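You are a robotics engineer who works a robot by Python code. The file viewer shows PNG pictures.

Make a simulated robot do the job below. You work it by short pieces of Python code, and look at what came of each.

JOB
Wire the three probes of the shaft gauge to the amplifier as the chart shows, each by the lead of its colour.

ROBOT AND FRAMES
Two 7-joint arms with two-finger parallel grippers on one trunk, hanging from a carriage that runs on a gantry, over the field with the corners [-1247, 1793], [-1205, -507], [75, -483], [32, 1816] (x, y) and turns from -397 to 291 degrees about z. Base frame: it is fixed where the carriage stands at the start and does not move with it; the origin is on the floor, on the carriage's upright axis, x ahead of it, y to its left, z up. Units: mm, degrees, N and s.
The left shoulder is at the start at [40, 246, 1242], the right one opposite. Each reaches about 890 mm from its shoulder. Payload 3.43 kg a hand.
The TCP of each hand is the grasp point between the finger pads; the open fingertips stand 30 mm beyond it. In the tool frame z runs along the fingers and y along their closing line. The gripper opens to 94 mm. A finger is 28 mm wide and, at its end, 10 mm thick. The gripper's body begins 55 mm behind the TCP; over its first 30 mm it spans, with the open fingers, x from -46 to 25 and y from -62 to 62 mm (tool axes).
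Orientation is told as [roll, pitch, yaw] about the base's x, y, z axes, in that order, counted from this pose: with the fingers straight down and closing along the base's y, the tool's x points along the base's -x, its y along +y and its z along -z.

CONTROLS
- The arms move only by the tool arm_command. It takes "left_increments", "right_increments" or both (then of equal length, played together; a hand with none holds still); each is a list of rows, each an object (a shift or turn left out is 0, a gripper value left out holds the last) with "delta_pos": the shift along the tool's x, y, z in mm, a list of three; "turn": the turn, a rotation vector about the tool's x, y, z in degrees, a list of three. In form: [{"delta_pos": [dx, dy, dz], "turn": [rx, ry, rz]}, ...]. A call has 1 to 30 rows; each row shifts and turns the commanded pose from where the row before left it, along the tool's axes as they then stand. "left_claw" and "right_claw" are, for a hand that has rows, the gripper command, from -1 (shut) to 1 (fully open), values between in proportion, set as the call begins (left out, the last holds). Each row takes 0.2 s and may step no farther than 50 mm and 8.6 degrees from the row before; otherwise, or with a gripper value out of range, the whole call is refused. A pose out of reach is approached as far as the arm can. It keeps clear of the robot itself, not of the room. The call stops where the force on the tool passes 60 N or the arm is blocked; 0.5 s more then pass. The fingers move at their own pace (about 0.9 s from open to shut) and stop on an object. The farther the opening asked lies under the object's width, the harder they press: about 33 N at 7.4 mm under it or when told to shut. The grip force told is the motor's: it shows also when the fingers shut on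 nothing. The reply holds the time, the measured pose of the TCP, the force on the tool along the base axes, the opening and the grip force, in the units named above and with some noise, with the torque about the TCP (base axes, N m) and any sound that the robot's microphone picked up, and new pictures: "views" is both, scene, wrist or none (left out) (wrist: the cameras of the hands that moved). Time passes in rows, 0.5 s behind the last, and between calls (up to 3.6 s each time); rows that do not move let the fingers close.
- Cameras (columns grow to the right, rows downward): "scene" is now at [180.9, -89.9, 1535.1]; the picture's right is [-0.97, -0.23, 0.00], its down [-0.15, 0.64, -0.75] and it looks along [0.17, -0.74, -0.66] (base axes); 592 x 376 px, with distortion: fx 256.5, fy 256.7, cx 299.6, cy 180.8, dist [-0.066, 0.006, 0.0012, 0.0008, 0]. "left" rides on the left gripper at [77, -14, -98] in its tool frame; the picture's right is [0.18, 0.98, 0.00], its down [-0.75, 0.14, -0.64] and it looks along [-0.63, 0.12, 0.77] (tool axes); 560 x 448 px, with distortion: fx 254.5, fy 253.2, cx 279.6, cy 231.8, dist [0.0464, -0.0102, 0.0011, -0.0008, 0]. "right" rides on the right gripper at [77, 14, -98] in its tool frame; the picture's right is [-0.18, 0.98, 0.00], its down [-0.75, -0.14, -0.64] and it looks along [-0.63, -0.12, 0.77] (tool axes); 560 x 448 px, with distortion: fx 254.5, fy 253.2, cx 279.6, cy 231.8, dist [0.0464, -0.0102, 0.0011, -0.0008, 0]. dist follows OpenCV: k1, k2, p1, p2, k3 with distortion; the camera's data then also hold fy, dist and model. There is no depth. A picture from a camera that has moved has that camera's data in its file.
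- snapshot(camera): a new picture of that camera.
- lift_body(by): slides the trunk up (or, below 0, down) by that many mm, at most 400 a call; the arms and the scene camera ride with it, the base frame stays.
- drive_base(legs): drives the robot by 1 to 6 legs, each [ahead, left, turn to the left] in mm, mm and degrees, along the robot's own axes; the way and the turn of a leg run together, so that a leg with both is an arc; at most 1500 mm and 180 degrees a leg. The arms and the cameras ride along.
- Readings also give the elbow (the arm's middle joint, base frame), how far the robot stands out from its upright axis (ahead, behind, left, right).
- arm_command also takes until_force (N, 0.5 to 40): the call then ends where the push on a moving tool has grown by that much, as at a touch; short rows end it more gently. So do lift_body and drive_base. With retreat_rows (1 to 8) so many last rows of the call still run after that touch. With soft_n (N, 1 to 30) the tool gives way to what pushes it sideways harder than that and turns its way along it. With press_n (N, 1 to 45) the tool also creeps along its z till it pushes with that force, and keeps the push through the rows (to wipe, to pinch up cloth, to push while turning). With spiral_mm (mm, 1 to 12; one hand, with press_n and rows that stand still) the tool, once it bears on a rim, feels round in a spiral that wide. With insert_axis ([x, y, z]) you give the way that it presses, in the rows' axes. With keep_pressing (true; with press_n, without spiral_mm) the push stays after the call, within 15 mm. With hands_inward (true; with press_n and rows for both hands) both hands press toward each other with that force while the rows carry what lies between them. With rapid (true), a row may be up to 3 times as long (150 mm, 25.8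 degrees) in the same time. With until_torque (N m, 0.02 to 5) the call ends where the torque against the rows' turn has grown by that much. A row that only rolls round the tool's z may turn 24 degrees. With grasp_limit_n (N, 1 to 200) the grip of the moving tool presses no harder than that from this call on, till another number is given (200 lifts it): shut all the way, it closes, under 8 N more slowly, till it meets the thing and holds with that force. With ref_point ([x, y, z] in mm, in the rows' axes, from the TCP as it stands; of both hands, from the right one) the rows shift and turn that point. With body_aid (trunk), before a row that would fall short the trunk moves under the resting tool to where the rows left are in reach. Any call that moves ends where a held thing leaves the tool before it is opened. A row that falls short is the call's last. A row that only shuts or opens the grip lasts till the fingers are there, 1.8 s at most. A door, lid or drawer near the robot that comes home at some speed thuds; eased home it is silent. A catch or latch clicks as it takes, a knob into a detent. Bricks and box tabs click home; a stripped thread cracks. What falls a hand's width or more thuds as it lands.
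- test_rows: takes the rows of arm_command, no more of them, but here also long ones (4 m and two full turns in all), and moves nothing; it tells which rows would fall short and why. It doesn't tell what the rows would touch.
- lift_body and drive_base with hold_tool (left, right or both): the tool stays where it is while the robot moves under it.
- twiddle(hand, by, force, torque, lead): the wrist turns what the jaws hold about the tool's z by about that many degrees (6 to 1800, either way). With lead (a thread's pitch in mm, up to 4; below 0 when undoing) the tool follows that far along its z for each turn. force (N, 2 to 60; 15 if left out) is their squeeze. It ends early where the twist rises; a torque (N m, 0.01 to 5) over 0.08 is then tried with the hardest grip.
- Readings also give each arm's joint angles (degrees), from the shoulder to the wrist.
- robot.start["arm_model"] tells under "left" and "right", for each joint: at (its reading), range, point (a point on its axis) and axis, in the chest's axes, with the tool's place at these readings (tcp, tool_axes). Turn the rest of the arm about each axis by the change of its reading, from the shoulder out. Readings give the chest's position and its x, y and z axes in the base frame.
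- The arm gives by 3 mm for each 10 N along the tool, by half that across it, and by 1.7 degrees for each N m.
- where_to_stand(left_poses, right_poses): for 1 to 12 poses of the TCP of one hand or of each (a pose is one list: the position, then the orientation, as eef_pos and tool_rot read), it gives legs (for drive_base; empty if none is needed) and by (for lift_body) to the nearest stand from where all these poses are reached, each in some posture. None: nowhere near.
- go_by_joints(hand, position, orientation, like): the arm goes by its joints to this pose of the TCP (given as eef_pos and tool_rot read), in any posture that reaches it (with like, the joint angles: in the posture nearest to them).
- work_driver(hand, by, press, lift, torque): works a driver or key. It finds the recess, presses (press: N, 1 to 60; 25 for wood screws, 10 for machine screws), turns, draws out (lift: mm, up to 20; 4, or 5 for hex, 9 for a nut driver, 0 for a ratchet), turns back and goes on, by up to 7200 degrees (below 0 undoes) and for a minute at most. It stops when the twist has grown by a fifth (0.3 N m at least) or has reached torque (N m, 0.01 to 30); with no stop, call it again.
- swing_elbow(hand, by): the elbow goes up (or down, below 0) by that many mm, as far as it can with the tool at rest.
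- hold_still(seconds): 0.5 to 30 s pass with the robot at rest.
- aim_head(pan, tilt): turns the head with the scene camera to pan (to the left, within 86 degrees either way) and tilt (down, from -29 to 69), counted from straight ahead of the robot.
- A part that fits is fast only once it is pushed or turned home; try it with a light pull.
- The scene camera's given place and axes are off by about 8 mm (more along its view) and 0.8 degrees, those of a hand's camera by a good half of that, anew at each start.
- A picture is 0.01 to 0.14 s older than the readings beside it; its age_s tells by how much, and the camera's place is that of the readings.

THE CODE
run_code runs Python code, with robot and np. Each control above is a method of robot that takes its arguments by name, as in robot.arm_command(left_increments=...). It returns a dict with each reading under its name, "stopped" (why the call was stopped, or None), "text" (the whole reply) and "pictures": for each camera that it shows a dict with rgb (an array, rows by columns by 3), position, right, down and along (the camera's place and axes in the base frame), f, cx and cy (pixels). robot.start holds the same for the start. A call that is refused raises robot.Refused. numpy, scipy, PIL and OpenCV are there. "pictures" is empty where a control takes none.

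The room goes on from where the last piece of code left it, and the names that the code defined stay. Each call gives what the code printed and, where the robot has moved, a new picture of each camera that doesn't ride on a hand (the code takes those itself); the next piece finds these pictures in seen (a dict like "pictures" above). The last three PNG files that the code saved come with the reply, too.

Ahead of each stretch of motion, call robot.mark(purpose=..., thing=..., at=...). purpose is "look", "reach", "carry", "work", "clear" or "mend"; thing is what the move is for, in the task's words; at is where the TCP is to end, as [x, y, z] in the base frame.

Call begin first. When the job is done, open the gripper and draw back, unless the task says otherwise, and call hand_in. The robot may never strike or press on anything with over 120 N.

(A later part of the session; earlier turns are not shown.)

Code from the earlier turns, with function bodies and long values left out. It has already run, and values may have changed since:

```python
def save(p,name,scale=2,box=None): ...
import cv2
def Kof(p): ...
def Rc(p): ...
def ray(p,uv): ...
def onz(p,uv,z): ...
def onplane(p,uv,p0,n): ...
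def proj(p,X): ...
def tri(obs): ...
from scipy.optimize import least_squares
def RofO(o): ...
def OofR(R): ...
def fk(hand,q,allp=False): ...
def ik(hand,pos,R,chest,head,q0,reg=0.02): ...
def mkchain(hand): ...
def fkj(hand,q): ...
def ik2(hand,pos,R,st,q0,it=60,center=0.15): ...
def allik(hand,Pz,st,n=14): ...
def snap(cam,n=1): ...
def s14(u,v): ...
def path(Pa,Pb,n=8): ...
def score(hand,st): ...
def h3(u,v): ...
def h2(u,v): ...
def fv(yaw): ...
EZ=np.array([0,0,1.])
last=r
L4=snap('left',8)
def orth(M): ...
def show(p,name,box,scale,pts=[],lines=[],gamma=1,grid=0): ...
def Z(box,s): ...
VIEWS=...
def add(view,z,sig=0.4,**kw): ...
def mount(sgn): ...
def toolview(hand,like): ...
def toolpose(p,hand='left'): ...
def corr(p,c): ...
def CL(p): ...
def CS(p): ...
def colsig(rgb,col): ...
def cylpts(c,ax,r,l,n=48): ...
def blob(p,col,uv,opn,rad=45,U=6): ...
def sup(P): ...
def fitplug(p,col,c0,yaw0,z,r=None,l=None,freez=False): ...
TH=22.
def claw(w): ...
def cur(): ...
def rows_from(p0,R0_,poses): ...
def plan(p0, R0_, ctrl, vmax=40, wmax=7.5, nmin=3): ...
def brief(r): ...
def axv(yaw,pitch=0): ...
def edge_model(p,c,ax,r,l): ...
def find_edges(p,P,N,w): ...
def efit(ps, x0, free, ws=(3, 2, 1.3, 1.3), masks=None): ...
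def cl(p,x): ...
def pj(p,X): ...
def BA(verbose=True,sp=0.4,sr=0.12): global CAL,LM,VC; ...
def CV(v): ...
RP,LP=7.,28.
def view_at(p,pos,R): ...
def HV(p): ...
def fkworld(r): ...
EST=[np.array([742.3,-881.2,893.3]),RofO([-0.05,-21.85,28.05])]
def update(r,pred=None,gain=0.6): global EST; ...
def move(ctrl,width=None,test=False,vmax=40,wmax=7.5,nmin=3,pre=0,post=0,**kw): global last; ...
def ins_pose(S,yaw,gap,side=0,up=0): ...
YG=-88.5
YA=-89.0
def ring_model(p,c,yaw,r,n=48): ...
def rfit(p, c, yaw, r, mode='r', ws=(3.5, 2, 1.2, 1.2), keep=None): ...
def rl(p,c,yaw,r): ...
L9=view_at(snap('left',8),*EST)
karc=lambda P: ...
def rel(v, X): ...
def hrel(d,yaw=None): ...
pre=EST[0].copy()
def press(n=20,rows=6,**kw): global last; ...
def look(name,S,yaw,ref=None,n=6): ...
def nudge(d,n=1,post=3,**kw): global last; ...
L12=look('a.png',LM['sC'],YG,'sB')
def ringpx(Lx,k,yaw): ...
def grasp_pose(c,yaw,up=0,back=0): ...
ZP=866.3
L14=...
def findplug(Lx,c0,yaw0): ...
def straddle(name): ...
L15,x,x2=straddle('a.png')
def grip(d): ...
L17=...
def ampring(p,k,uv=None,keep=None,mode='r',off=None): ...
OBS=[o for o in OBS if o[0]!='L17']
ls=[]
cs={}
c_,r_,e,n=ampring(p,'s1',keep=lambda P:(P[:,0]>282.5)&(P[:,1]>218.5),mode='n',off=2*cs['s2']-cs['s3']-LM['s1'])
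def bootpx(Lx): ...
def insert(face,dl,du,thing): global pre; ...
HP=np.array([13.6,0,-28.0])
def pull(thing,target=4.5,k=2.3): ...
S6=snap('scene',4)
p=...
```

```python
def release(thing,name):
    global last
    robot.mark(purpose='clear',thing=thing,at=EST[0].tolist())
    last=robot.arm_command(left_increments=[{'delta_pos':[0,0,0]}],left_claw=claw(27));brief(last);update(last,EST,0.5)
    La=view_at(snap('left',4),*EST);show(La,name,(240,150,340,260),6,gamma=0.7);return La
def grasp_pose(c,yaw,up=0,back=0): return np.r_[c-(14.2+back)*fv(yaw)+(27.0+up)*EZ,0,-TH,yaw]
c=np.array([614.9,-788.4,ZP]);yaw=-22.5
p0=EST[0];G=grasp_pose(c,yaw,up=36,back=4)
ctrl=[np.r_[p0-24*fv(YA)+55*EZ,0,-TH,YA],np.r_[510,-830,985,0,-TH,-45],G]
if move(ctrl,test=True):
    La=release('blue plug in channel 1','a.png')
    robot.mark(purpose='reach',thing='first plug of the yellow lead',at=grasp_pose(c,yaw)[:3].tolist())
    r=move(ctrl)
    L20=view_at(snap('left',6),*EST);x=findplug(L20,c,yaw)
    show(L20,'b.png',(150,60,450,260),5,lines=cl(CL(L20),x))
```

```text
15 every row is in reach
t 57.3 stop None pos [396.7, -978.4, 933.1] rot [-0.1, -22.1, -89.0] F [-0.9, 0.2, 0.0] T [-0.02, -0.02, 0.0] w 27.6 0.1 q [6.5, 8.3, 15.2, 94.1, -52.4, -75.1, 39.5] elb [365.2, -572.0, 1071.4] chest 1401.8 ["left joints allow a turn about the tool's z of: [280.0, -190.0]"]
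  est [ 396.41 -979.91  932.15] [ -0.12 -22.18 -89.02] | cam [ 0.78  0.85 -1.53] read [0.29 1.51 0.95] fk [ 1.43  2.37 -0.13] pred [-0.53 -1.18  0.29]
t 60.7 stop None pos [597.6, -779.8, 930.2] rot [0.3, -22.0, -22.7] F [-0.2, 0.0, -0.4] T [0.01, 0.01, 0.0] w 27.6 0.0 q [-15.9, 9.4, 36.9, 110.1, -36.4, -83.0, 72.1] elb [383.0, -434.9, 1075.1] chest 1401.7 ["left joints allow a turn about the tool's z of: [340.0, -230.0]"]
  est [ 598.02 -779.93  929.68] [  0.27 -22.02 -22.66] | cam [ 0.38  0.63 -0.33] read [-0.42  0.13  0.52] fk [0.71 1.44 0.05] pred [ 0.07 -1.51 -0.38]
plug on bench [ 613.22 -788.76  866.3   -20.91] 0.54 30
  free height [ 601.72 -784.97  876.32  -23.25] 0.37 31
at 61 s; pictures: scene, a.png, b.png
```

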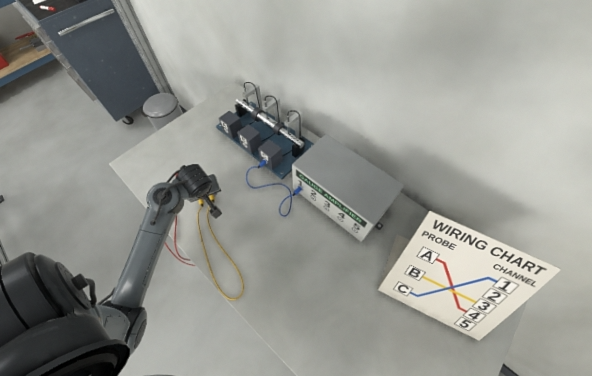

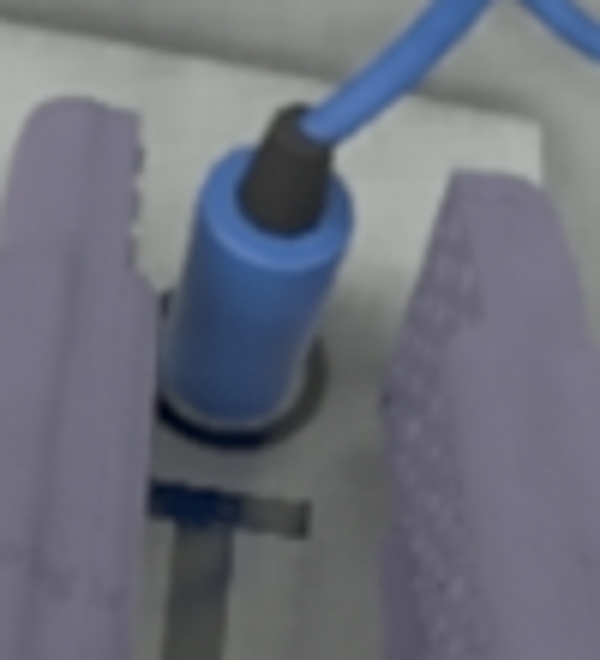

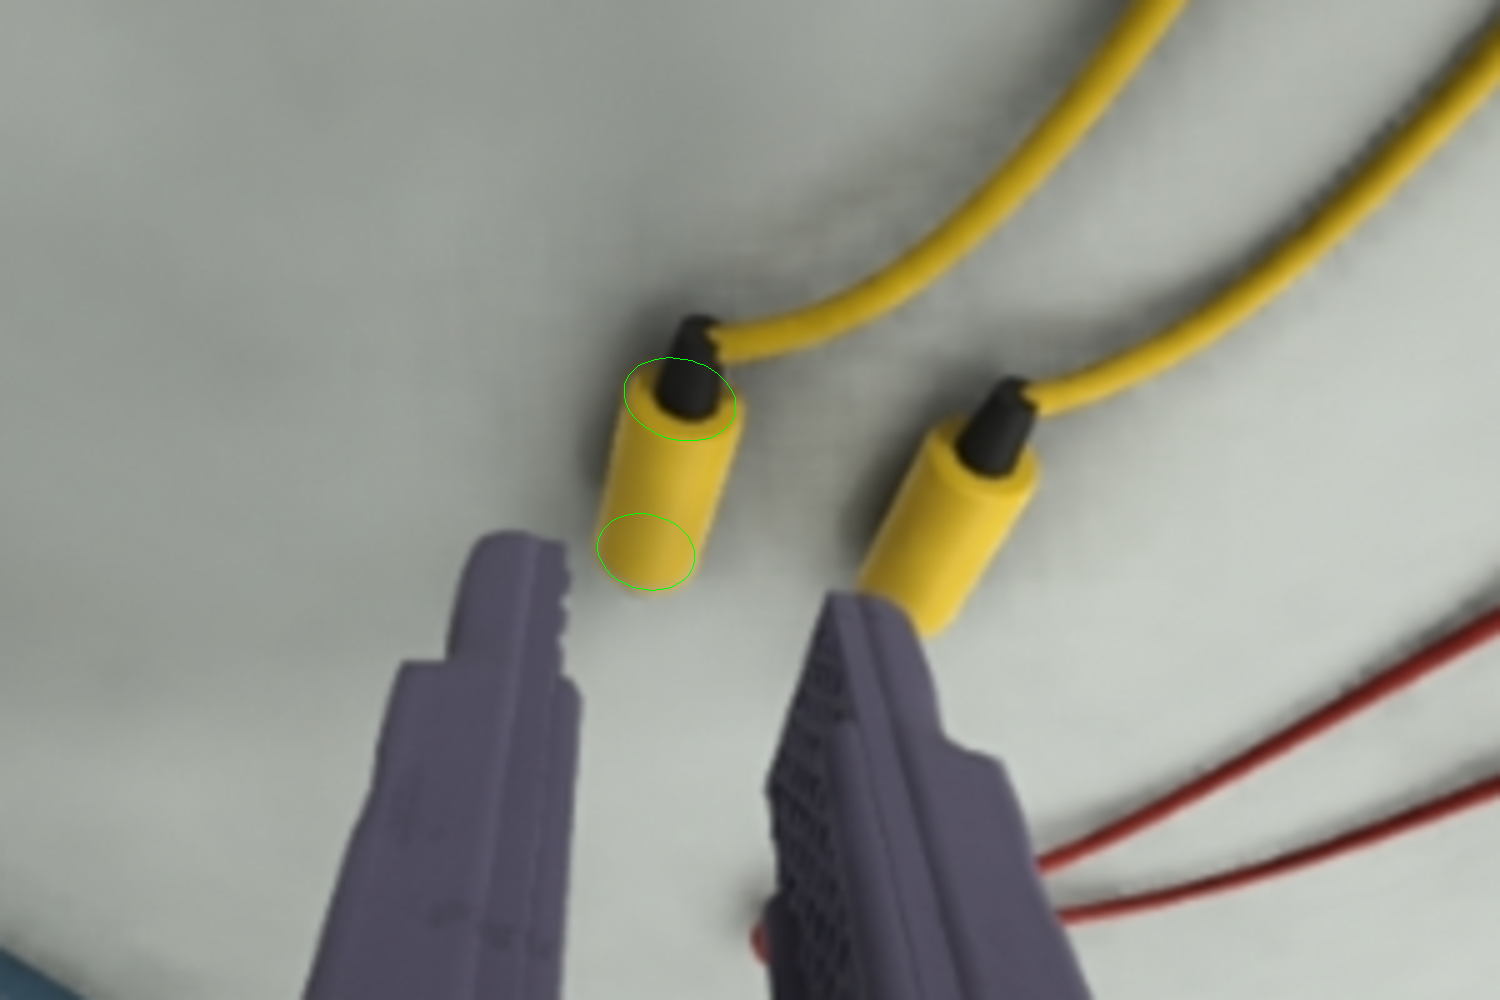

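```python
c=np.array([614.0,-788.2,ZP]);yaw=-22.6
r=move([grasp_pose(c,yaw,up=16),grasp_pose(c,yaw)],vmax=14)
L21,x,x2=straddle('a.png')
# boot model: a cone on the rear face
def boot_model(p,c,ax,rb=4.0,rt=2.7):
    b=c-ax*14;o=p['position']-b;w=o-(o@ax)*ax;w/=np.linalg.norm(w);u=np.cross(ax,w)
    a=np.linspace(-1.6,1.6,17);pt=lambda a:b+rb*(np.outer(np.cos(a),w)+np.outer(np.sin(a),u))
    P=pj(p,pt(a));T=pj(p,pt(a+.01))-P;T/=np.linalg.norm(T,axis=1)[:,None];return P,np.c_[-T[:,1],T[:,0]]
def lum(p):
    q={k:v for k,v in p.items() if k!='_sp'};y=np.asarray(p['rgb'],float)@[.299,.587,.114];q['rgb']=np.dstack([y]*3);return q
def bootfit(p,c,yaw=0,rb=None):
    q=lum(p);x=np.array([0,0,4.0 if rb is None else rb]);C=lambda x:c+x[0]*fv(yaw)+x[1]*fv(yaw+90);fr=[0,1,2] if rb is None else [0,1]
    for w in (2.5,1.5,1,1):
        P,N=boot_model(q,C(x),fv(yaw),x[2]);Q,ok=find_edges(q,P,N,w)
        def f(y):
            z=x.copy();z[fr]=y;return (((boot_model(q,C(z),fv(yaw),z[2])[0]-Q)*N).sum(1))[ok]
        s=least_squares(f,x[fr],loss='soft_l1',f_scale=0.2);x[fr]=s.x
    return C(x),round(x[2],2),round(np.sqrt(np.mean(s.fun**2)),2),len(s.fun)
for nm,Lx,c0 in (('b1 held',L9,[12,0,-27]),('b1 seated',L12,[11,0,-27]),('b2 straddle',L15,[12.5,0,-27.7]),('b2 held',L17,[13.6,0,-28]),('y2',L21,[14,0,-27.3])):
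    print(nm,bootfit(HV(Lx),np.array(c0,float)),bootfit(HV(Lx),np.array(c0,float),rb=4.2))
```

```text
t 62.0 stop None pos [600.8, -782.5, 895.3] rot [-0.1, -21.7, -22.6] F [-0.3, -0.5, 0.1] T [0.01, 0.01, 0.0] w 27.6 0.1 q [-19.0, 15.8, 30.8, 104.4, -34.9, -76.1, 79.4] elb [417.3, -421.7, 1089.9] chest 1401.7 ["left joints allow a turn about the tool's z of: [340.0, -210.0]"]
  est [ 601.03 -782.73  893.99] [ -0.06 -21.9  -22.58] | cam [ 0.51 -0.22  0.07] read [-0.23  0.23  1.31] fk [0.24 1.34 1.25] pred [-0.14 -0.01 -0.69]
plug in hand frame [  5.62  -1.74 -23.2    0.45] 0.39 30
  at known height [ 13.19  -0.7  -27.69   0.26] 0.56 31
b1 held (array([ 11.33,   0.05, -27.  ]), np.float64(4.31), np.float64(0.1), 17) (array([ 11.48,   0.05, -27.  ]), np.float64(4.2), np.float64(0.13), 17)
b1 seated (array([ 10.15,  -0.09, -27.  ]), np.float64(4.28), np.float64(0.12), 17) (array([ 10.28,  -0.1 , -27.  ]), np.float64(4.2), np.float64(0.13), 17)
b2 straddle (array([ 11.91,   0.09, -27.7 ]), np.float64(4.24), np.float64(0.13), 17) (array([ 11.95,   0.1 , -27.7 ]), np.float64(4.2), np.float64(0.14), 17)
b2 held (array([ 13.31,  -0.13, -28.  ]), np.float64(4.26), np.float64(0.08), 17) (array([ 13.4 ,  -0.13, -28.  ]), np.float64(4.2), np.float64(0.09), 17)
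y2 (array([ 12.1 ,  -0.99, -27.3 ]), np.float64(4.1), np.float64(0.08), 17) (array([ 11.96,  -0.98, -27.3 ]), np.float64(4.2), np.float64(0.14), 17)
at 62 s; pictures: scene, a.png
```

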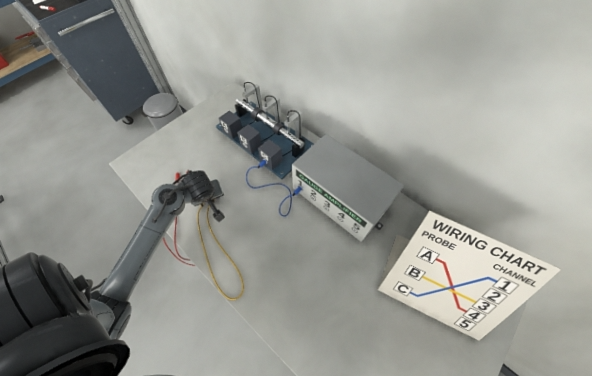

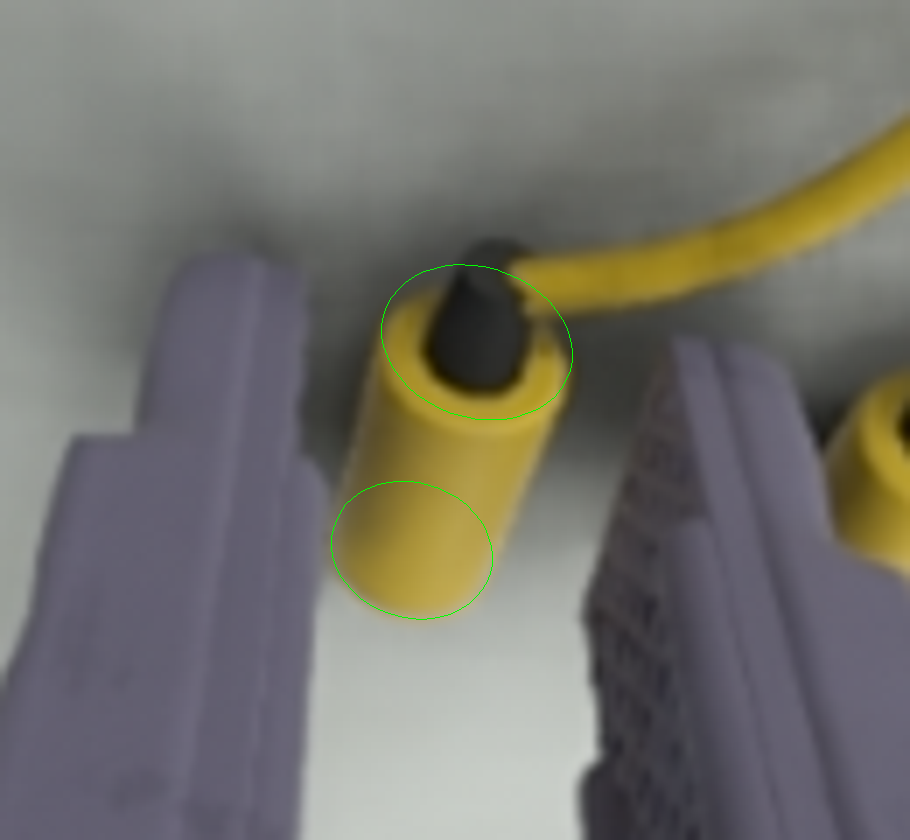

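```python
L22=grip([-1.2,-0.8,-0.7])
assert 11.5<last['left_grip_width']<14.5
def held(Lx,h=None):
    h=ZP-EST[0][2] if h is None else h
    c_,_,e,n=bootfit(HV(Lx),np.array([13.5,0,h]),rb=4.2);print('held at',c_,e,n);return c_
HP=held(L22)
p0=EST[0];S=LM['s3']
ctrl=[np.r_[p0+[0,0,55],0,-TH,-26],np.r_[440,-795,965,0,-TH,-70],ins_pose(S,YA,95,side=5,up=12),ins_pose(S,YA,8)]
if move(ctrl,test=True):
    robot.mark(purpose='carry',thing='yellow lead, first plug, to channel 3',at=ins_pose(S,YA,-10)[:3].tolist())
    r=move(ctrl)
    L23=look('a.png',S,YA,None,8);p=CL(L23);held(L23,HP[2])
    show(L23,'b.png',(0,0,560,330),3,lines=[rl(p,LM[k],YA,11) for k in ('s2','s4','s5')])
```

```text
t 62.8 stop None pos [598.6, -782.1, 894.4] rot [-0.1, -21.8, -22.6] F [-0.3, 0.1, 0.2] T [0.01, 0.01, 0.02] w 13.5 33.1 q [-19.2, 16.0, 30.3, 104.4, -34.4, -76.1, 79.6] elb [414.7, -425.3, 1088.9] chest 1401.7 ["left joints allow a turn about the tool's z of: [340.0, -210.0]"]
  est [ 599.19 -782.74  893.65] [ -0.08 -21.89 -22.57] | cam [-0.25 -0.11 -0.03] read [-0.59  0.64  0.75] fk [0.91 1.6  0.5 ] pred [ 0.42 -0.27 -0.36]
held at [ 15.39   0.02 -27.35] 0.08 17
18 every row is in reach
t 66.9 stop None pos [282.0, -961.2, 929.8] rot [-0.1, -22.0, -88.8] F [0.3, -0.6, 0.4] T [-0.03, 0.01, -0.03] w 13.5 33.4 q [5.6, 13.0, -7.0, 99.1, -48.5, -76.5, 59.1] elb [380.8, -567.2, 1075.7] chest 1401.9 ["left joints allow a turn about the tool's z of: [330.0, -220.0]"]
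  est [ 282.98 -962.9   930.23] [ -0.06 -22.03 -88.85] | cam [ 0.43 -1.58  0.27] read [-0.98  1.7  -0.43] fk [1.47 0.73 0.14] pred [ 1.09 -0.23  0.32]
  face ahead of TCP 47.64713321852291
held at [ 15.4   -0.09 -27.35] 0.1 17
at 67 s; pictures: scene, a.png, b.png
```

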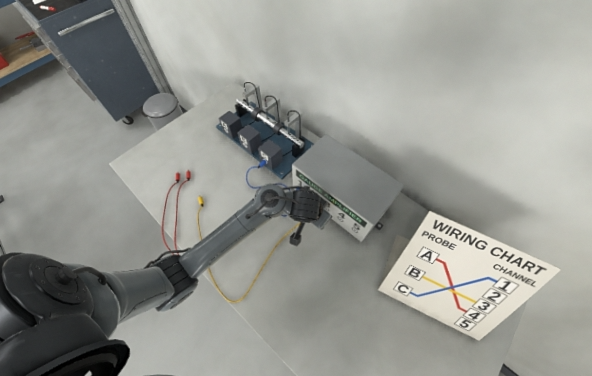

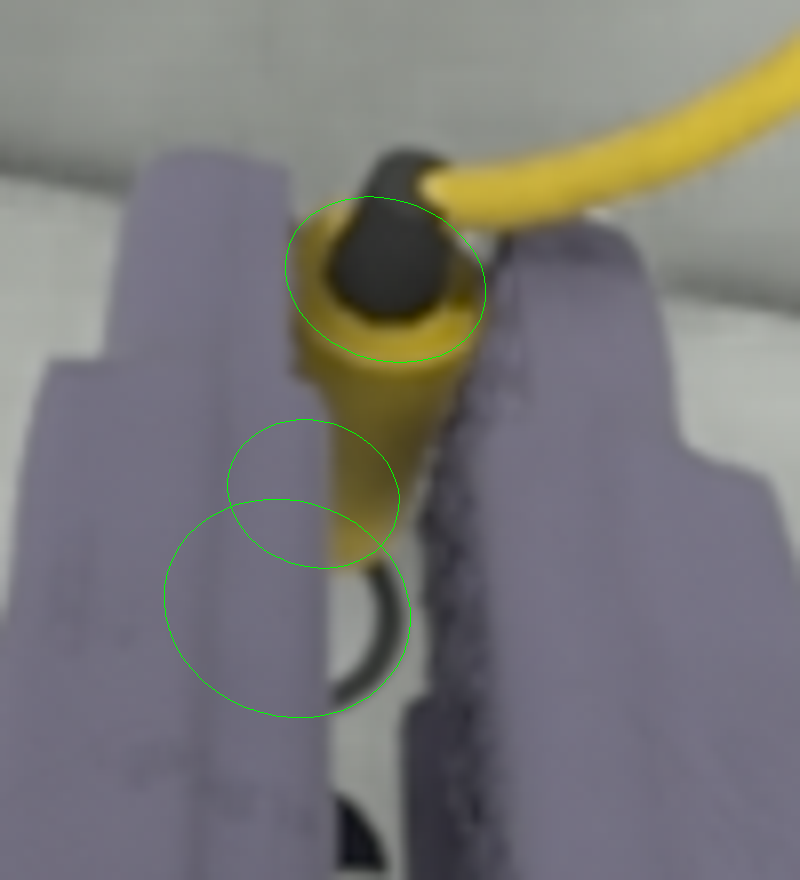

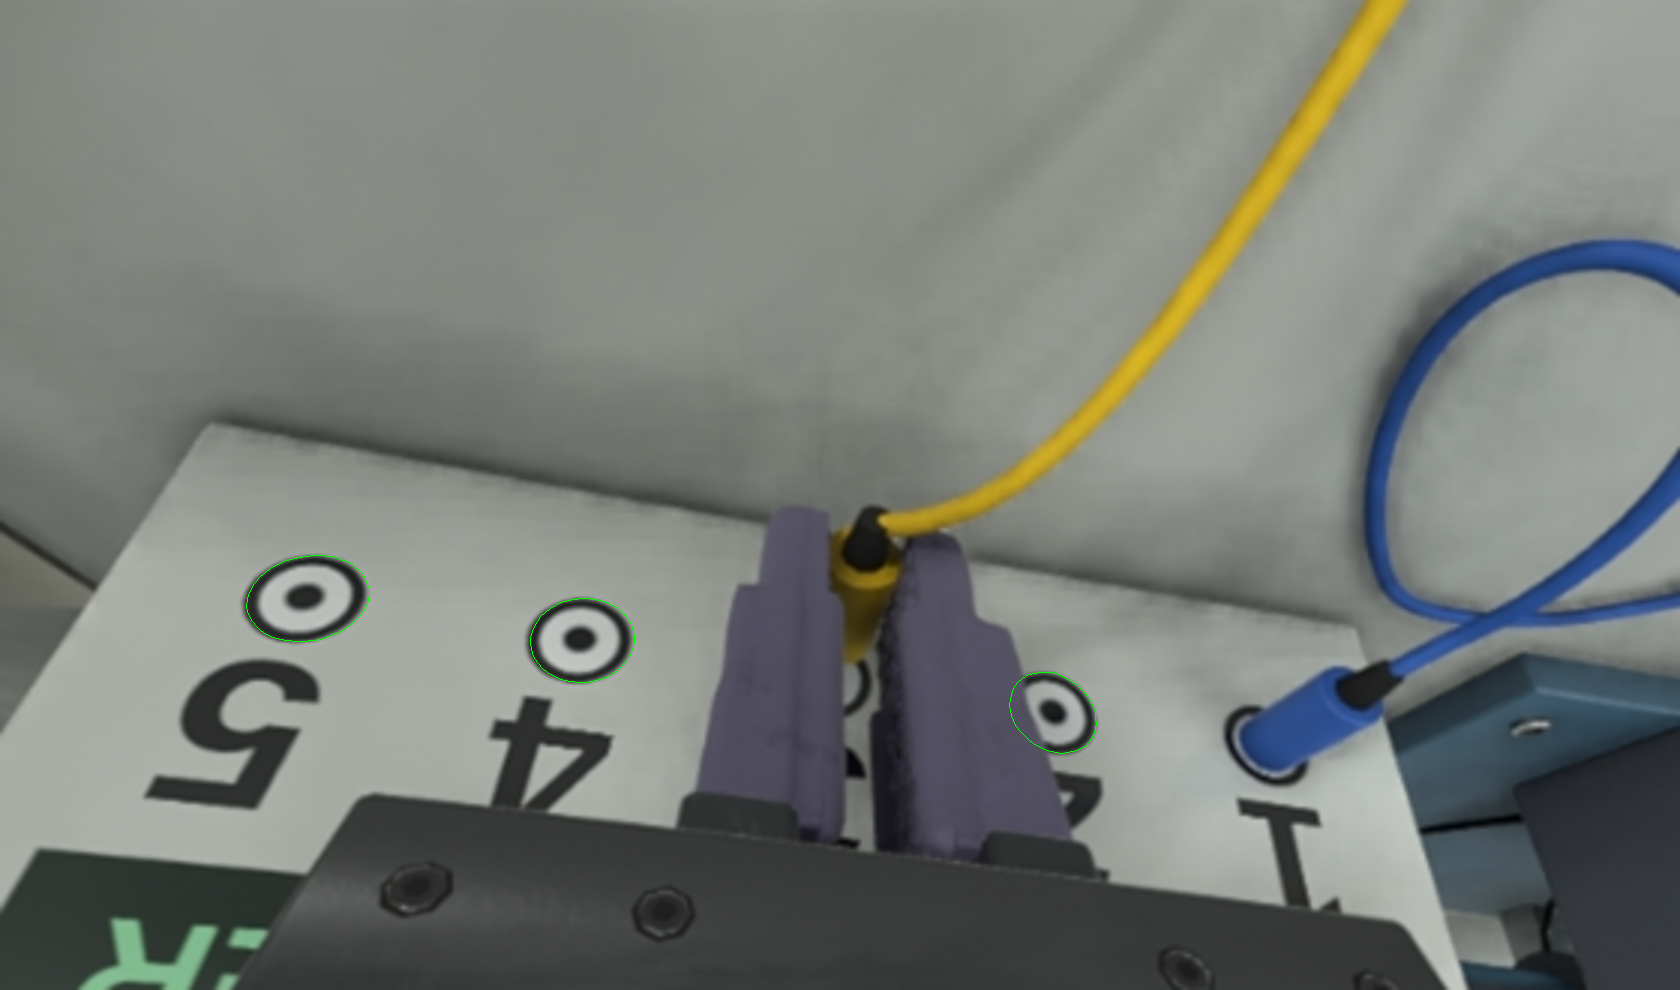

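```python
p=CL(L23);VIEWS['L23']=(L23,'left');OBS=[o for o in OBS if o[0]!='L23'];cs={}
for k in ('s4','s5'):
    c_,r_,e,n=ampring(p,k);print(k,c_,r_,e,n);OBS.append(('L23',k,pj(p,c_)[0],0.2));cs[k]=c_
c_,r_,e,n=rfit(p,LM['s2'],YA,3.1,'r',ws=(2,1.2,1));print('s2',c_,r_,e,n);OBS.append(('L23','s2',pj(p,c_)[0],0.2))
add('L23',Z((0,0),3),sig=0.6,scr=(1531,727),ampFL=(1355,627),ampFR=(212,421))
s=BA(verbose=('sA','sB','sC','s1','s3','s4'),sp=0.6)
d=rel('L23',LM['s3']);print('socket in hand frame',d)
assert abs(d[1])<2.5 and abs(d[2]-HP[2])<2.5
r=insert(d[0],d[1]-HP[1],d[2]-HP[2],'yellow plug into channel 3')
if 'snap' in r['text']: r=pull('light pull on the yellow plug in channel 3')
L24=look('a.png',LM['s3'],YA)
S7=snap('scene',4);show(S7,'b.png',(150,130,380,310),6,pts=proj(CS(S7),[LM[k] for k in ('y1','r1','r2')]))
```

```text
s4 [  228.35 -1011.48   903.49] 10.924346390138338 0.08285564768277295 48
s5 [  172.62 -1012.41   903.5 ] 10.88102488599736 0.10510294287073838 48
s2 [  340.62 -1009.56   903.3 ] 3.28944305161338 0.08043974290269154 48
rms 0.5043841151577573 max 2.293984106756194 pad half 13.669898618174736
{'scene': array([ 3.61,  2.85, 14.98, -0.88,  0.35, -0.82]), 'left': array([-4.02, -0.72,  0.47, -0.28,  0.4 , -0.34]), 'right': array([-0.54,  2.65,  0.43, -0.3 , -0.02,  0.29])} [0.38 0.44 0.48 0.15 0.12 0.09]
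s1 [  396.18 -1008.05   903.57] [0.54 0.71 0.59]
s3 [  284.73 -1010.11   903.55] [0.48 0.74 0.59]
s4 [  228.81 -1011.18   903.57] [0.53 0.81 0.6 ]
sA [ 784.24 -999.71  903.66] [0.93 0.61 0.6 ]
sB [  674.32 -1002.37   903.65] [0.66 0.6  0.6 ]
sC [  564.63 -1004.85   903.64] [0.5  0.71 0.6 ]
L9 [ 0.06  0.51 -0.15 -0.05  0.02 -0.02]
L17 [ 0.48  0.05 -0.54  0.01  0.02 -0.05]
L23 [ 0.12 -0.04  0.3  -0.01  0.04 -0.  ]
socket in hand frame [ 47.     0.56 -26.54]
t 68.7 stop None pos [283.6, -974.9, 930.7] rot [-0.1, -22.0, -89.1] F [-2.5, 5.8, 4.0] T [0.02, 0.06, -0.09] w 13.5 33.0 q [8.1, 13.2, -7.4, 96.6, -50.1, -75.8, 60.5] elb [381.2, -579.6, 1076.2] chest 1401.0 ["left joints allow a turn about the tool's z of: [330.0, -210.0]"]
  est [ 283.64 -975.57  930.86] [ -0.1  -22.03 -88.93] | cam [-0.28  1.16 -0.19] read [-0.04  0.67 -0.16] fk [-0.15  0.46 -0.03] pred [ 0.16 -0.92  0.17]
  pin depth 5.081964792258342
t 70.1 stop None pos [284.4, -980.1, 931.2] rot [-0.1, -21.8, -89.0] F [-1.9, 9.1, 3.5] T [0.11, 0.06, -0.07] w 13.5 33.4 q [9.2, 12.9, -7.3, 95.3, -50.2, -76.0, 60.1] elb [382.7, -587.9, 1076.5] chest 1400.9 ["left joints allow a turn about the tool's z of: [330.0, -210.0]", 'heard: snap']
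  est [ 283.9  -981.13  930.72] [ -0.15 -21.77 -88.96] | cam [-0.5  -1.03 -0.48] read [0.5  1.03 0.48] fk [0.42 0.44 0.2 ] pred None
  pin depth 10.64582598327355
t 71.3 stop None pos [284.5, -979.8, 930.9] rot [-0.2, -22.3, -88.9] F [-2.3, -1.7, 1.4] T [-0.08, 0.05, -0.13] w 13.5 33.1 q [8.5, 13.7, -8.0, 96.0, -49.2, -75.1, 60.2] elb [382.8, -584.4, 1077.8] chest 1402.3 ["left joints allow a turn about the tool's z of: [330.0, -210.0]"]
  mean F [-2.46, -2.01, 1.02] chest [62.7, -464.9, 1402.3]
  est [ 283.81 -980.5   930.43] [ -0.24 -22.32 -88.87] | cam [-0.69 -0.7  -0.47] read [0.69 0.7  0.47] fk [0.15 1.26 1.06] pred None
  moved [-0.09  0.63 -0.3 ]
  face ahead of TCP 29.623516771629888
at 71 s; pictures: scene, a.png, b.png
```

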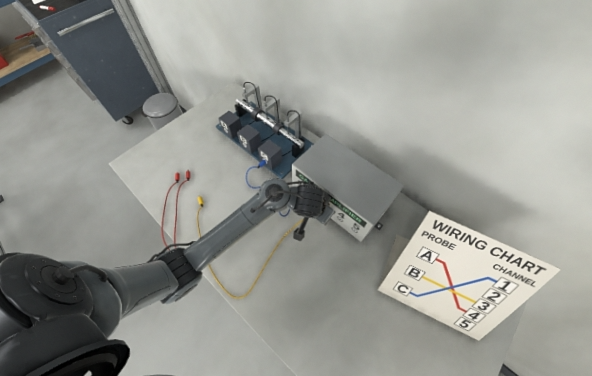

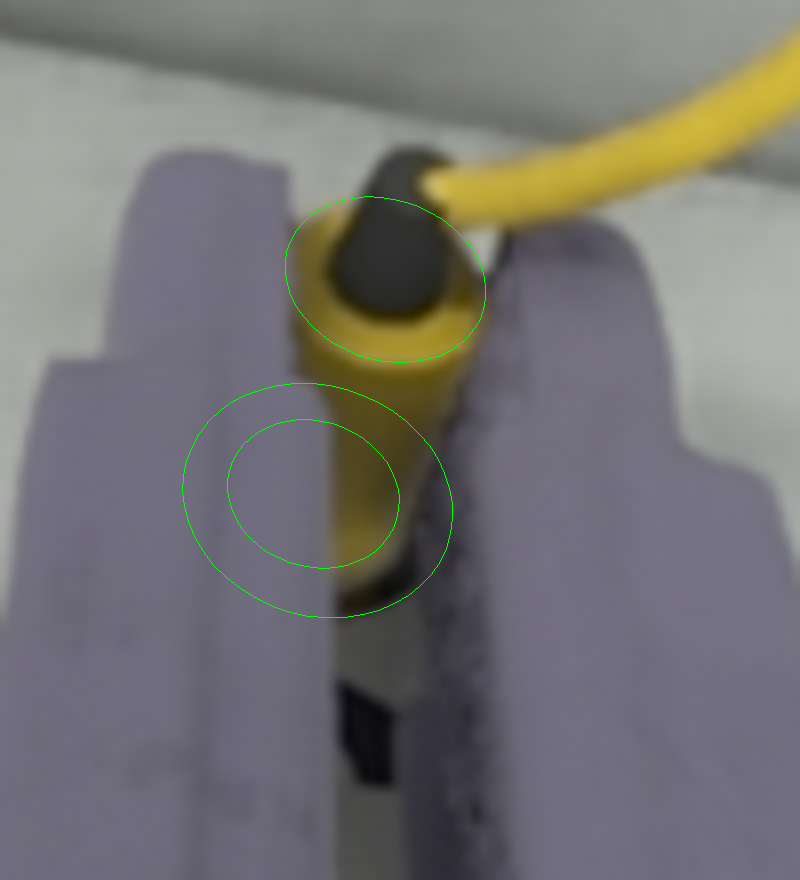

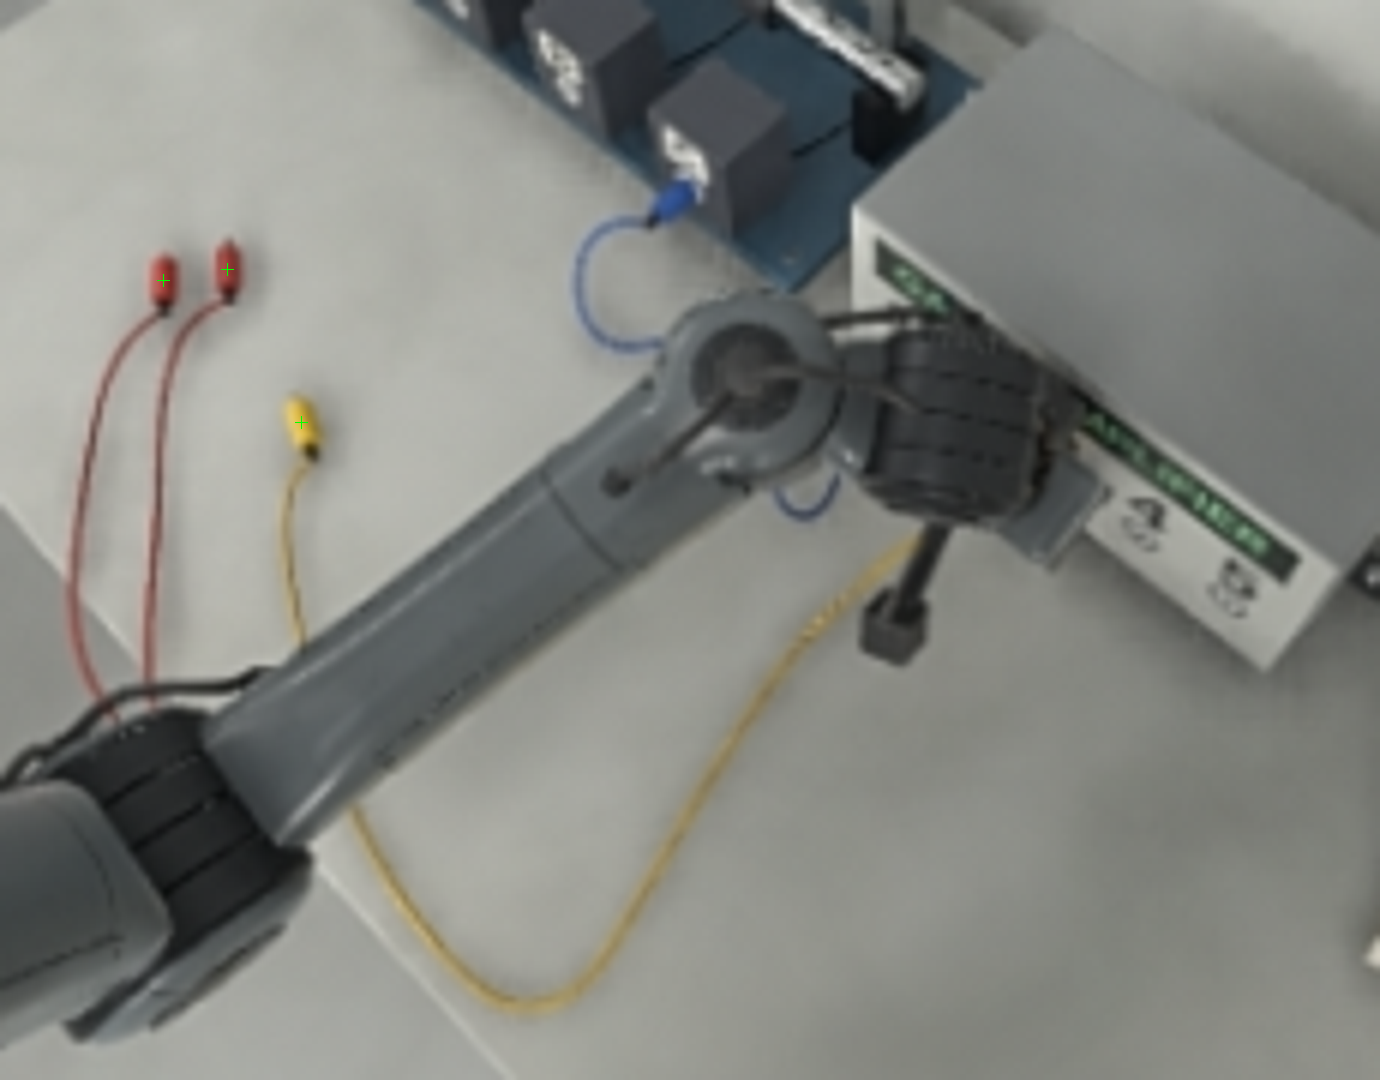

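```python
r=nudge([-1.2,0,0],n=1,post=2)
assert r['left_mean force'][1]<-3
def pull(thing,target=4.5,k=2.1):
    robot.mark(purpose='work',thing=thing,at=hrel([-0.5,0,0])[:3].tolist())
    p0=EST[0].copy();F=last['left_force'][1]
    r=nudge([-(F+target)/k,0,0],n=3)
    F=r['left_mean force'][1]
    if F>-3 and np.linalg.norm(EST[0]-p0)<2.5: r=nudge([-(F+target)/2.5,0,0],n=1,post=2)
    print('  moved',EST[0]-p0);return r
c=np.array([629.0,-752.2,ZP]);yaw=-22
print(bootfit(CL(L20),c,yaw,rb=4.2),bootfit(CL(L20),np.array([614.0,-788.2,ZP]),yaw,rb=4.2))
p0=EST[0];G=grasp_pose(c,yaw,up=34,back=4)
ctrl=[np.r_[p0-24*fv(YA)+55*EZ,0,-TH,YA],np.r_[470,-810,990,0,-TH,-45],G]
if move(ctrl,test=True):
    La=release('yellow plug in channel 3','a.png')
    robot.mark(purpose='reach',thing='second plug of the yellow lead',at=grasp_pose(c,yaw)[:3].tolist())
    r=move(ctrl)
    L25=view_at(snap('left',6),*EST);x=findplug(L25,c,yaw);cb=bootfit(CL(L25),c,yaw,rb=4.2);print(cb)
    show(L25,'b.png',(150,60,450,260),5,lines=cl(CL(L25),np.r_[cb[0],yaw,0,RP,LP]))
```

```text
t 72.0 stop None pos [284.5, -979.8, 930.8] rot [-0.4, -22.4, -88.8] F [-2.5, -5.0, 0.4] T [-0.12, 0.05, -0.07] w 13.5 33.3 q [8.4, 13.8, -8.1, 96.1, -49.0, -75.0, 60.2] elb [382.8, -584.4, 1077.8] chest 1402.3 ["left joints allow a turn about the tool's z of: [330.0, -210.0]"]
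  mean F [-2.13, -5.1, 0.16] chest [62.7, -465.2, 1402.3]
  est [ 284.66 -979.7   930.5 ] [ -0.38 -22.41 -88.81] | cam [ 0.16  0.1  -0.3 ] read [-0.16 -0.1   0.3 ] fk [-0.65  0.33  1.01] pred None
(array([ 627.85, -752.46,  866.3 ]), np.float64(4.2), np.float64(0.08), 17) (array([ 613.01, -788.19,  866.3 ]), np.float64(4.2), np.float64(0.08), 17)
17 every row is in reach
t 73.2 stop None pos [284.4, -979.5, 930.4] rot [-0.5, -22.5, -88.8] F [0.0, -0.3, -0.3] T [0.01, -0.01, 0.03] w 27.7 0.1 q [8.2, 13.9, -8.1, 96.3, -49.0, -74.7, 60.2] elb [387.1, -582.4, 1081.7] chest 1402.4 ["left joints allow a turn about the tool's z of: [330.0, -210.0]"]
  est [ 284.5  -979.58  930.24] [ -0.45 -22.49 -88.81] | cam [-0.22  0.14 -0.68] read [-0.1   0.08  0.16] fk [-0.34  1.98  0.88] pred [ 0.16 -0.11  0.26]
t 77.0 stop None pos [611.7, -740.3, 931.3] rot [0.9, -22.2, -22.5] F [0.1, -0.2, -0.5] T [0.03, 0.02, -0.02] w 27.7 0.1 q [-18.2, 6.2, 43.8, 112.6, -42.5, -81.6, 72.2] elb [364.9, -419.6, 1076.4] chest 1402.4 ["left joints allow a turn about the tool's z of: [340.0, -230.0]"]
  est [ 611.3  -740.65  930.23] [  0.92 -22.14 -22.43] | cam [-0.4  -0.35 -1.07] read [0.4  0.35 1.07] fk [0.02 0.1  1.93] pred None
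plug on bench [ 627.2  -751.88  866.3   -21.5 ] 0.58 31
  free height [ 616.2  -748.33  875.8   -23.  ] 0.35 30
(array([ 627.19, -751.28,  866.3 ]), np.float64(4.2), np.float64(0.08), 17)
at 77 s; pictures: scene, a.png, b.png
```

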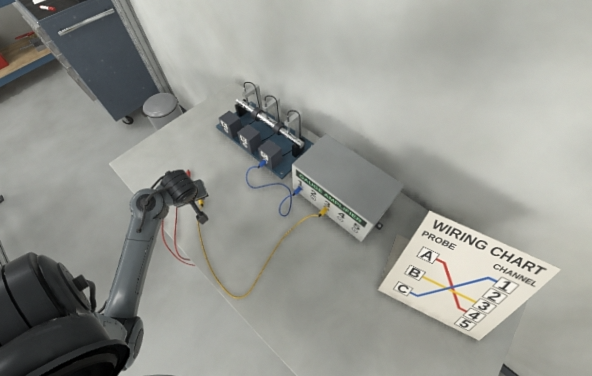

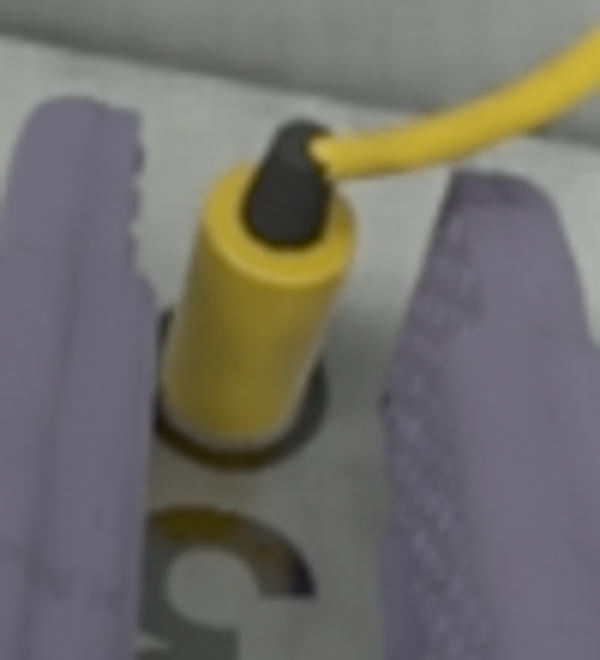

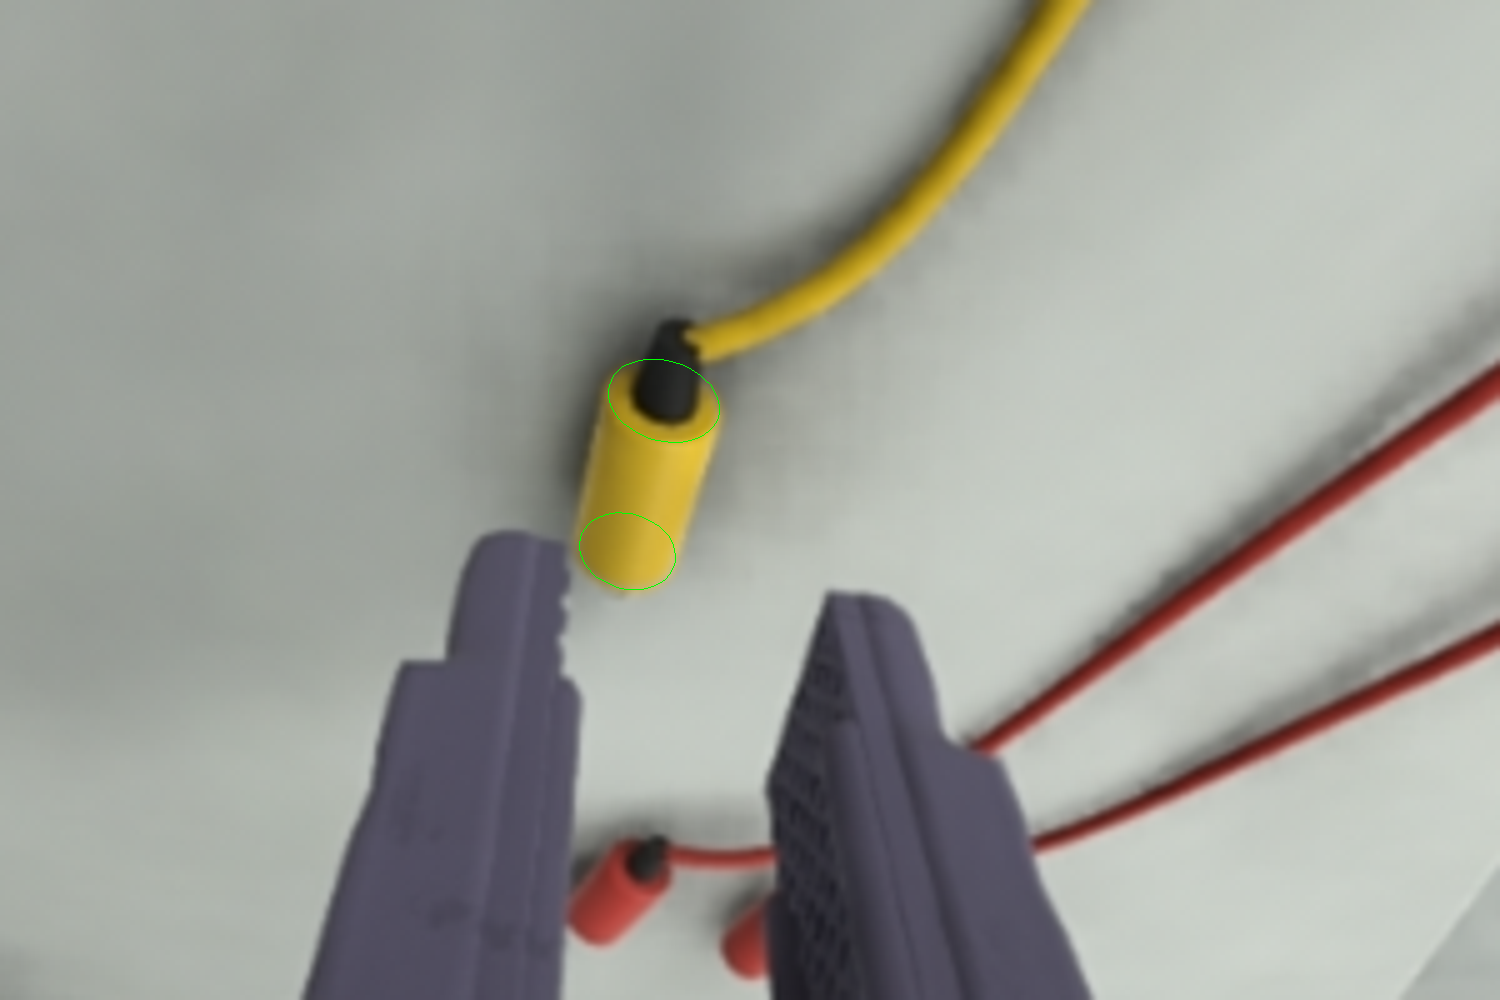

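```python
c=np.array([627.5,-751.6,ZP]);yaw=-22.3
r=move([grasp_pose(c,yaw,up=16),grasp_pose(c,yaw)],vmax=14)
L26=view_at(snap('left',6),*EST);hp=held(L26)
show(L26,'a.png',(220,130,350,250),7,lines=cl(HV(L26),np.r_[hp,0,0,RP,LP]),gamma=0.8)
```

```text
t 78.5 stop None pos [615.8, -748.3, 896.1] rot [-0.2, -22.0, -21.8] F [-0.2, 0.3, 0.2] T [0.03, 0.01, -0.02] w 27.7 0.1 q [-22.6, 13.4, 36.0, 106.6, -36.7, -74.0, 77.8] elb [406.0, -402.6, 1089.6] chest 1402.2 ["left joints allow a turn about the tool's z of: [330.0, -210.0]"]
  est [ 615.5  -748.27  895.5 ] [ -0.2  -22.07 -21.8 ] | cam [-0.3   0.03 -0.6 ] read [ 0.3  -0.03  0.6 ] fk [-0.78  0.76  0.73] pred None
held at [ 13.87   1.82 -29.2 ] 0.08 17
at 78 s; pictures: scene, a.png
```

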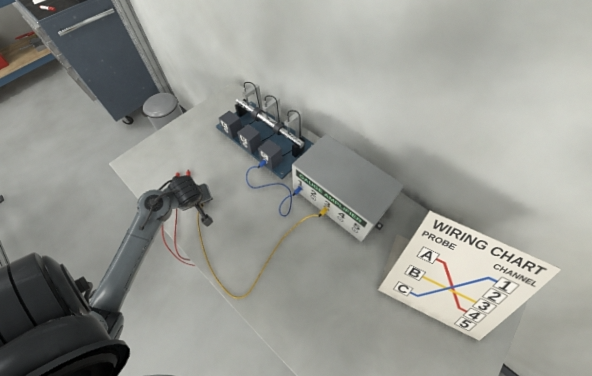

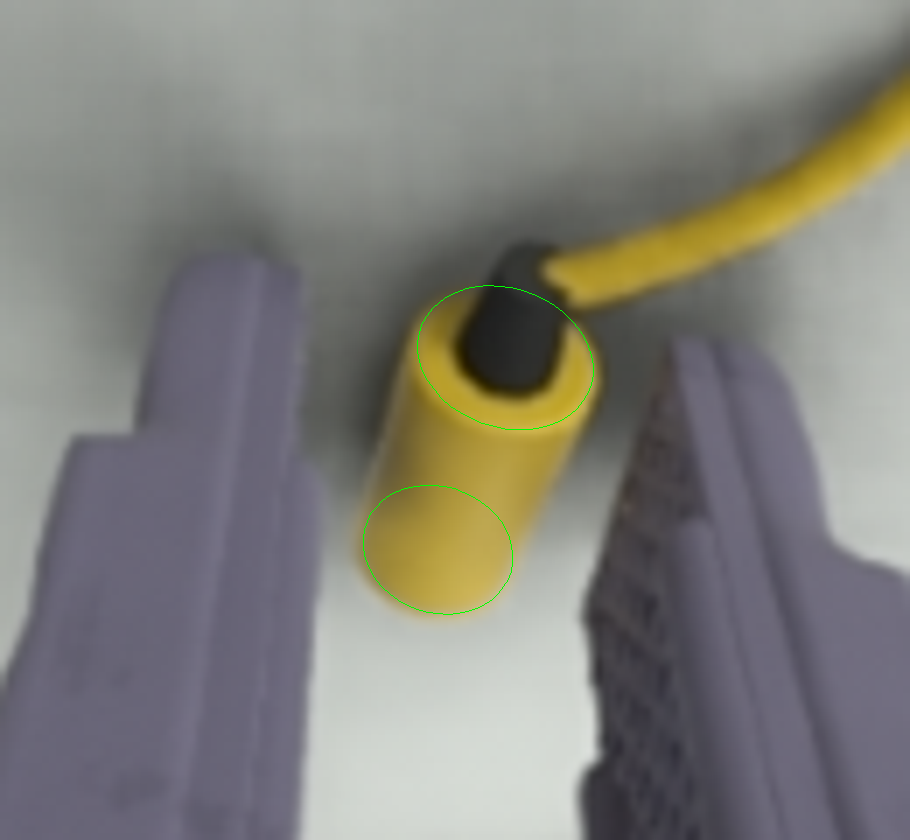

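```python
r=move([hrel([-0.2,1.7,-1.8])],width=20,nmin=1)
last=robot.arm_command(left_increments=[{'delta_pos':[0,0,0]}],left_claw=-1);brief(last);update(last,EST,0.4)
L27=view_at(snap('left',4),*EST)
assert 11.5<last['left_grip_width']<14.5
HP=held(L27)
p0=EST[0];S=LM['sB']
ctrl=[np.r_[p0+[0,-3,50],0,-TH,-28],ins_pose(S,YG,95,side=-5,up=16),ins_pose(S,YG,8)]
if move(ctrl,test=True):
    robot.mark(purpose='carry',thing='yellow lead, second plug, to probe B',at=ins_pose(S,YG,-10)[:3].tolist())
    r=move(ctrl)
    L28=look('a.png',S,YG,None,8);p=CL(L28);held(L28,HP[2])
    show(L28,'b.png',(0,0,560,330),3,lines=[rl(p,LM[k],YG,11) for k in ('sA','sC')])
```

```text
t 79.1 stop None pos [616.3, -746.7, 894.5] rot [-0.2, -22.0, -21.8] F [0.2, 0.8, 0.2] T [0.0, 0.02, -0.01] w 19.4 0.2 q [-22.8, 13.5, 36.0, 106.4, -36.6, -73.7, 77.8] elb [406.2, -400.6, 1091.9] chest 1402.2 ["left joints allow a turn about the tool's z of: [330.0, -210.0]"]
  est [ 616.26 -746.97  893.78] [ -0.21 -22.09 -21.81] | cam [ 0.59 -0.97 -0.55] read [0.04 0.27 0.72] fk [-0.81  0.75  0.95] pred [-0.31  0.35 -0.08]
t 79.9 stop None pos [616.4, -746.6, 894.4] rot [-0.2, -22.0, -21.8] F [1.1, 0.5, -0.5] T [0.01, -0.01, -0.02] w 13.4 32.9 q [-22.8, 13.6, 36.0, 106.4, -36.6, -73.7, 77.8] elb [406.2, -400.6, 1091.9] chest 1402.2 ["left joints allow a turn about the tool's z of: [330.0, -210.0]"]
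  est [ 616.41 -747.09  893.77] [ -0.21 -22.09 -21.81] | cam [ 0.44 -0.84 -0.65] read [-0.01  0.49  0.63] fk [-0.3   0.67  1.45] pred [-0.15  0.12  0.01]
held at [ 13.32   0.07 -27.47] 0.12 17
14 every row is in reach
t 83.1 stop None pos [671.4, -958.2, 930.2] rot [0.2, -21.9, -88.8] F [0.7, 0.1, -0.4] T [-0.01, -0.01, -0.03] w 13.4 33.1 q [16.8, 30.9, 33.8, 60.9, -63.0, -58.3, 24.2] elb [497.2, -610.0, 1137.8] chest 1402.3 ["left joints allow a turn about the tool's z of: [250.0, -360.0]"]
  est [ 671.93 -957.9   929.72] [  0.16 -21.92 -88.7 ] | cam [-0.04 -0.12 -1.18] read [-0.53 -0.3   0.48] fk [-0.19  0.3   2.18] pred [1.14 0.84 1.41]
  face ahead of TCP 44.511560467245246
held at [ 13.38   0.04 -27.47] 0.09 17
at 83 s; pictures: scene, a.png, b.png
```

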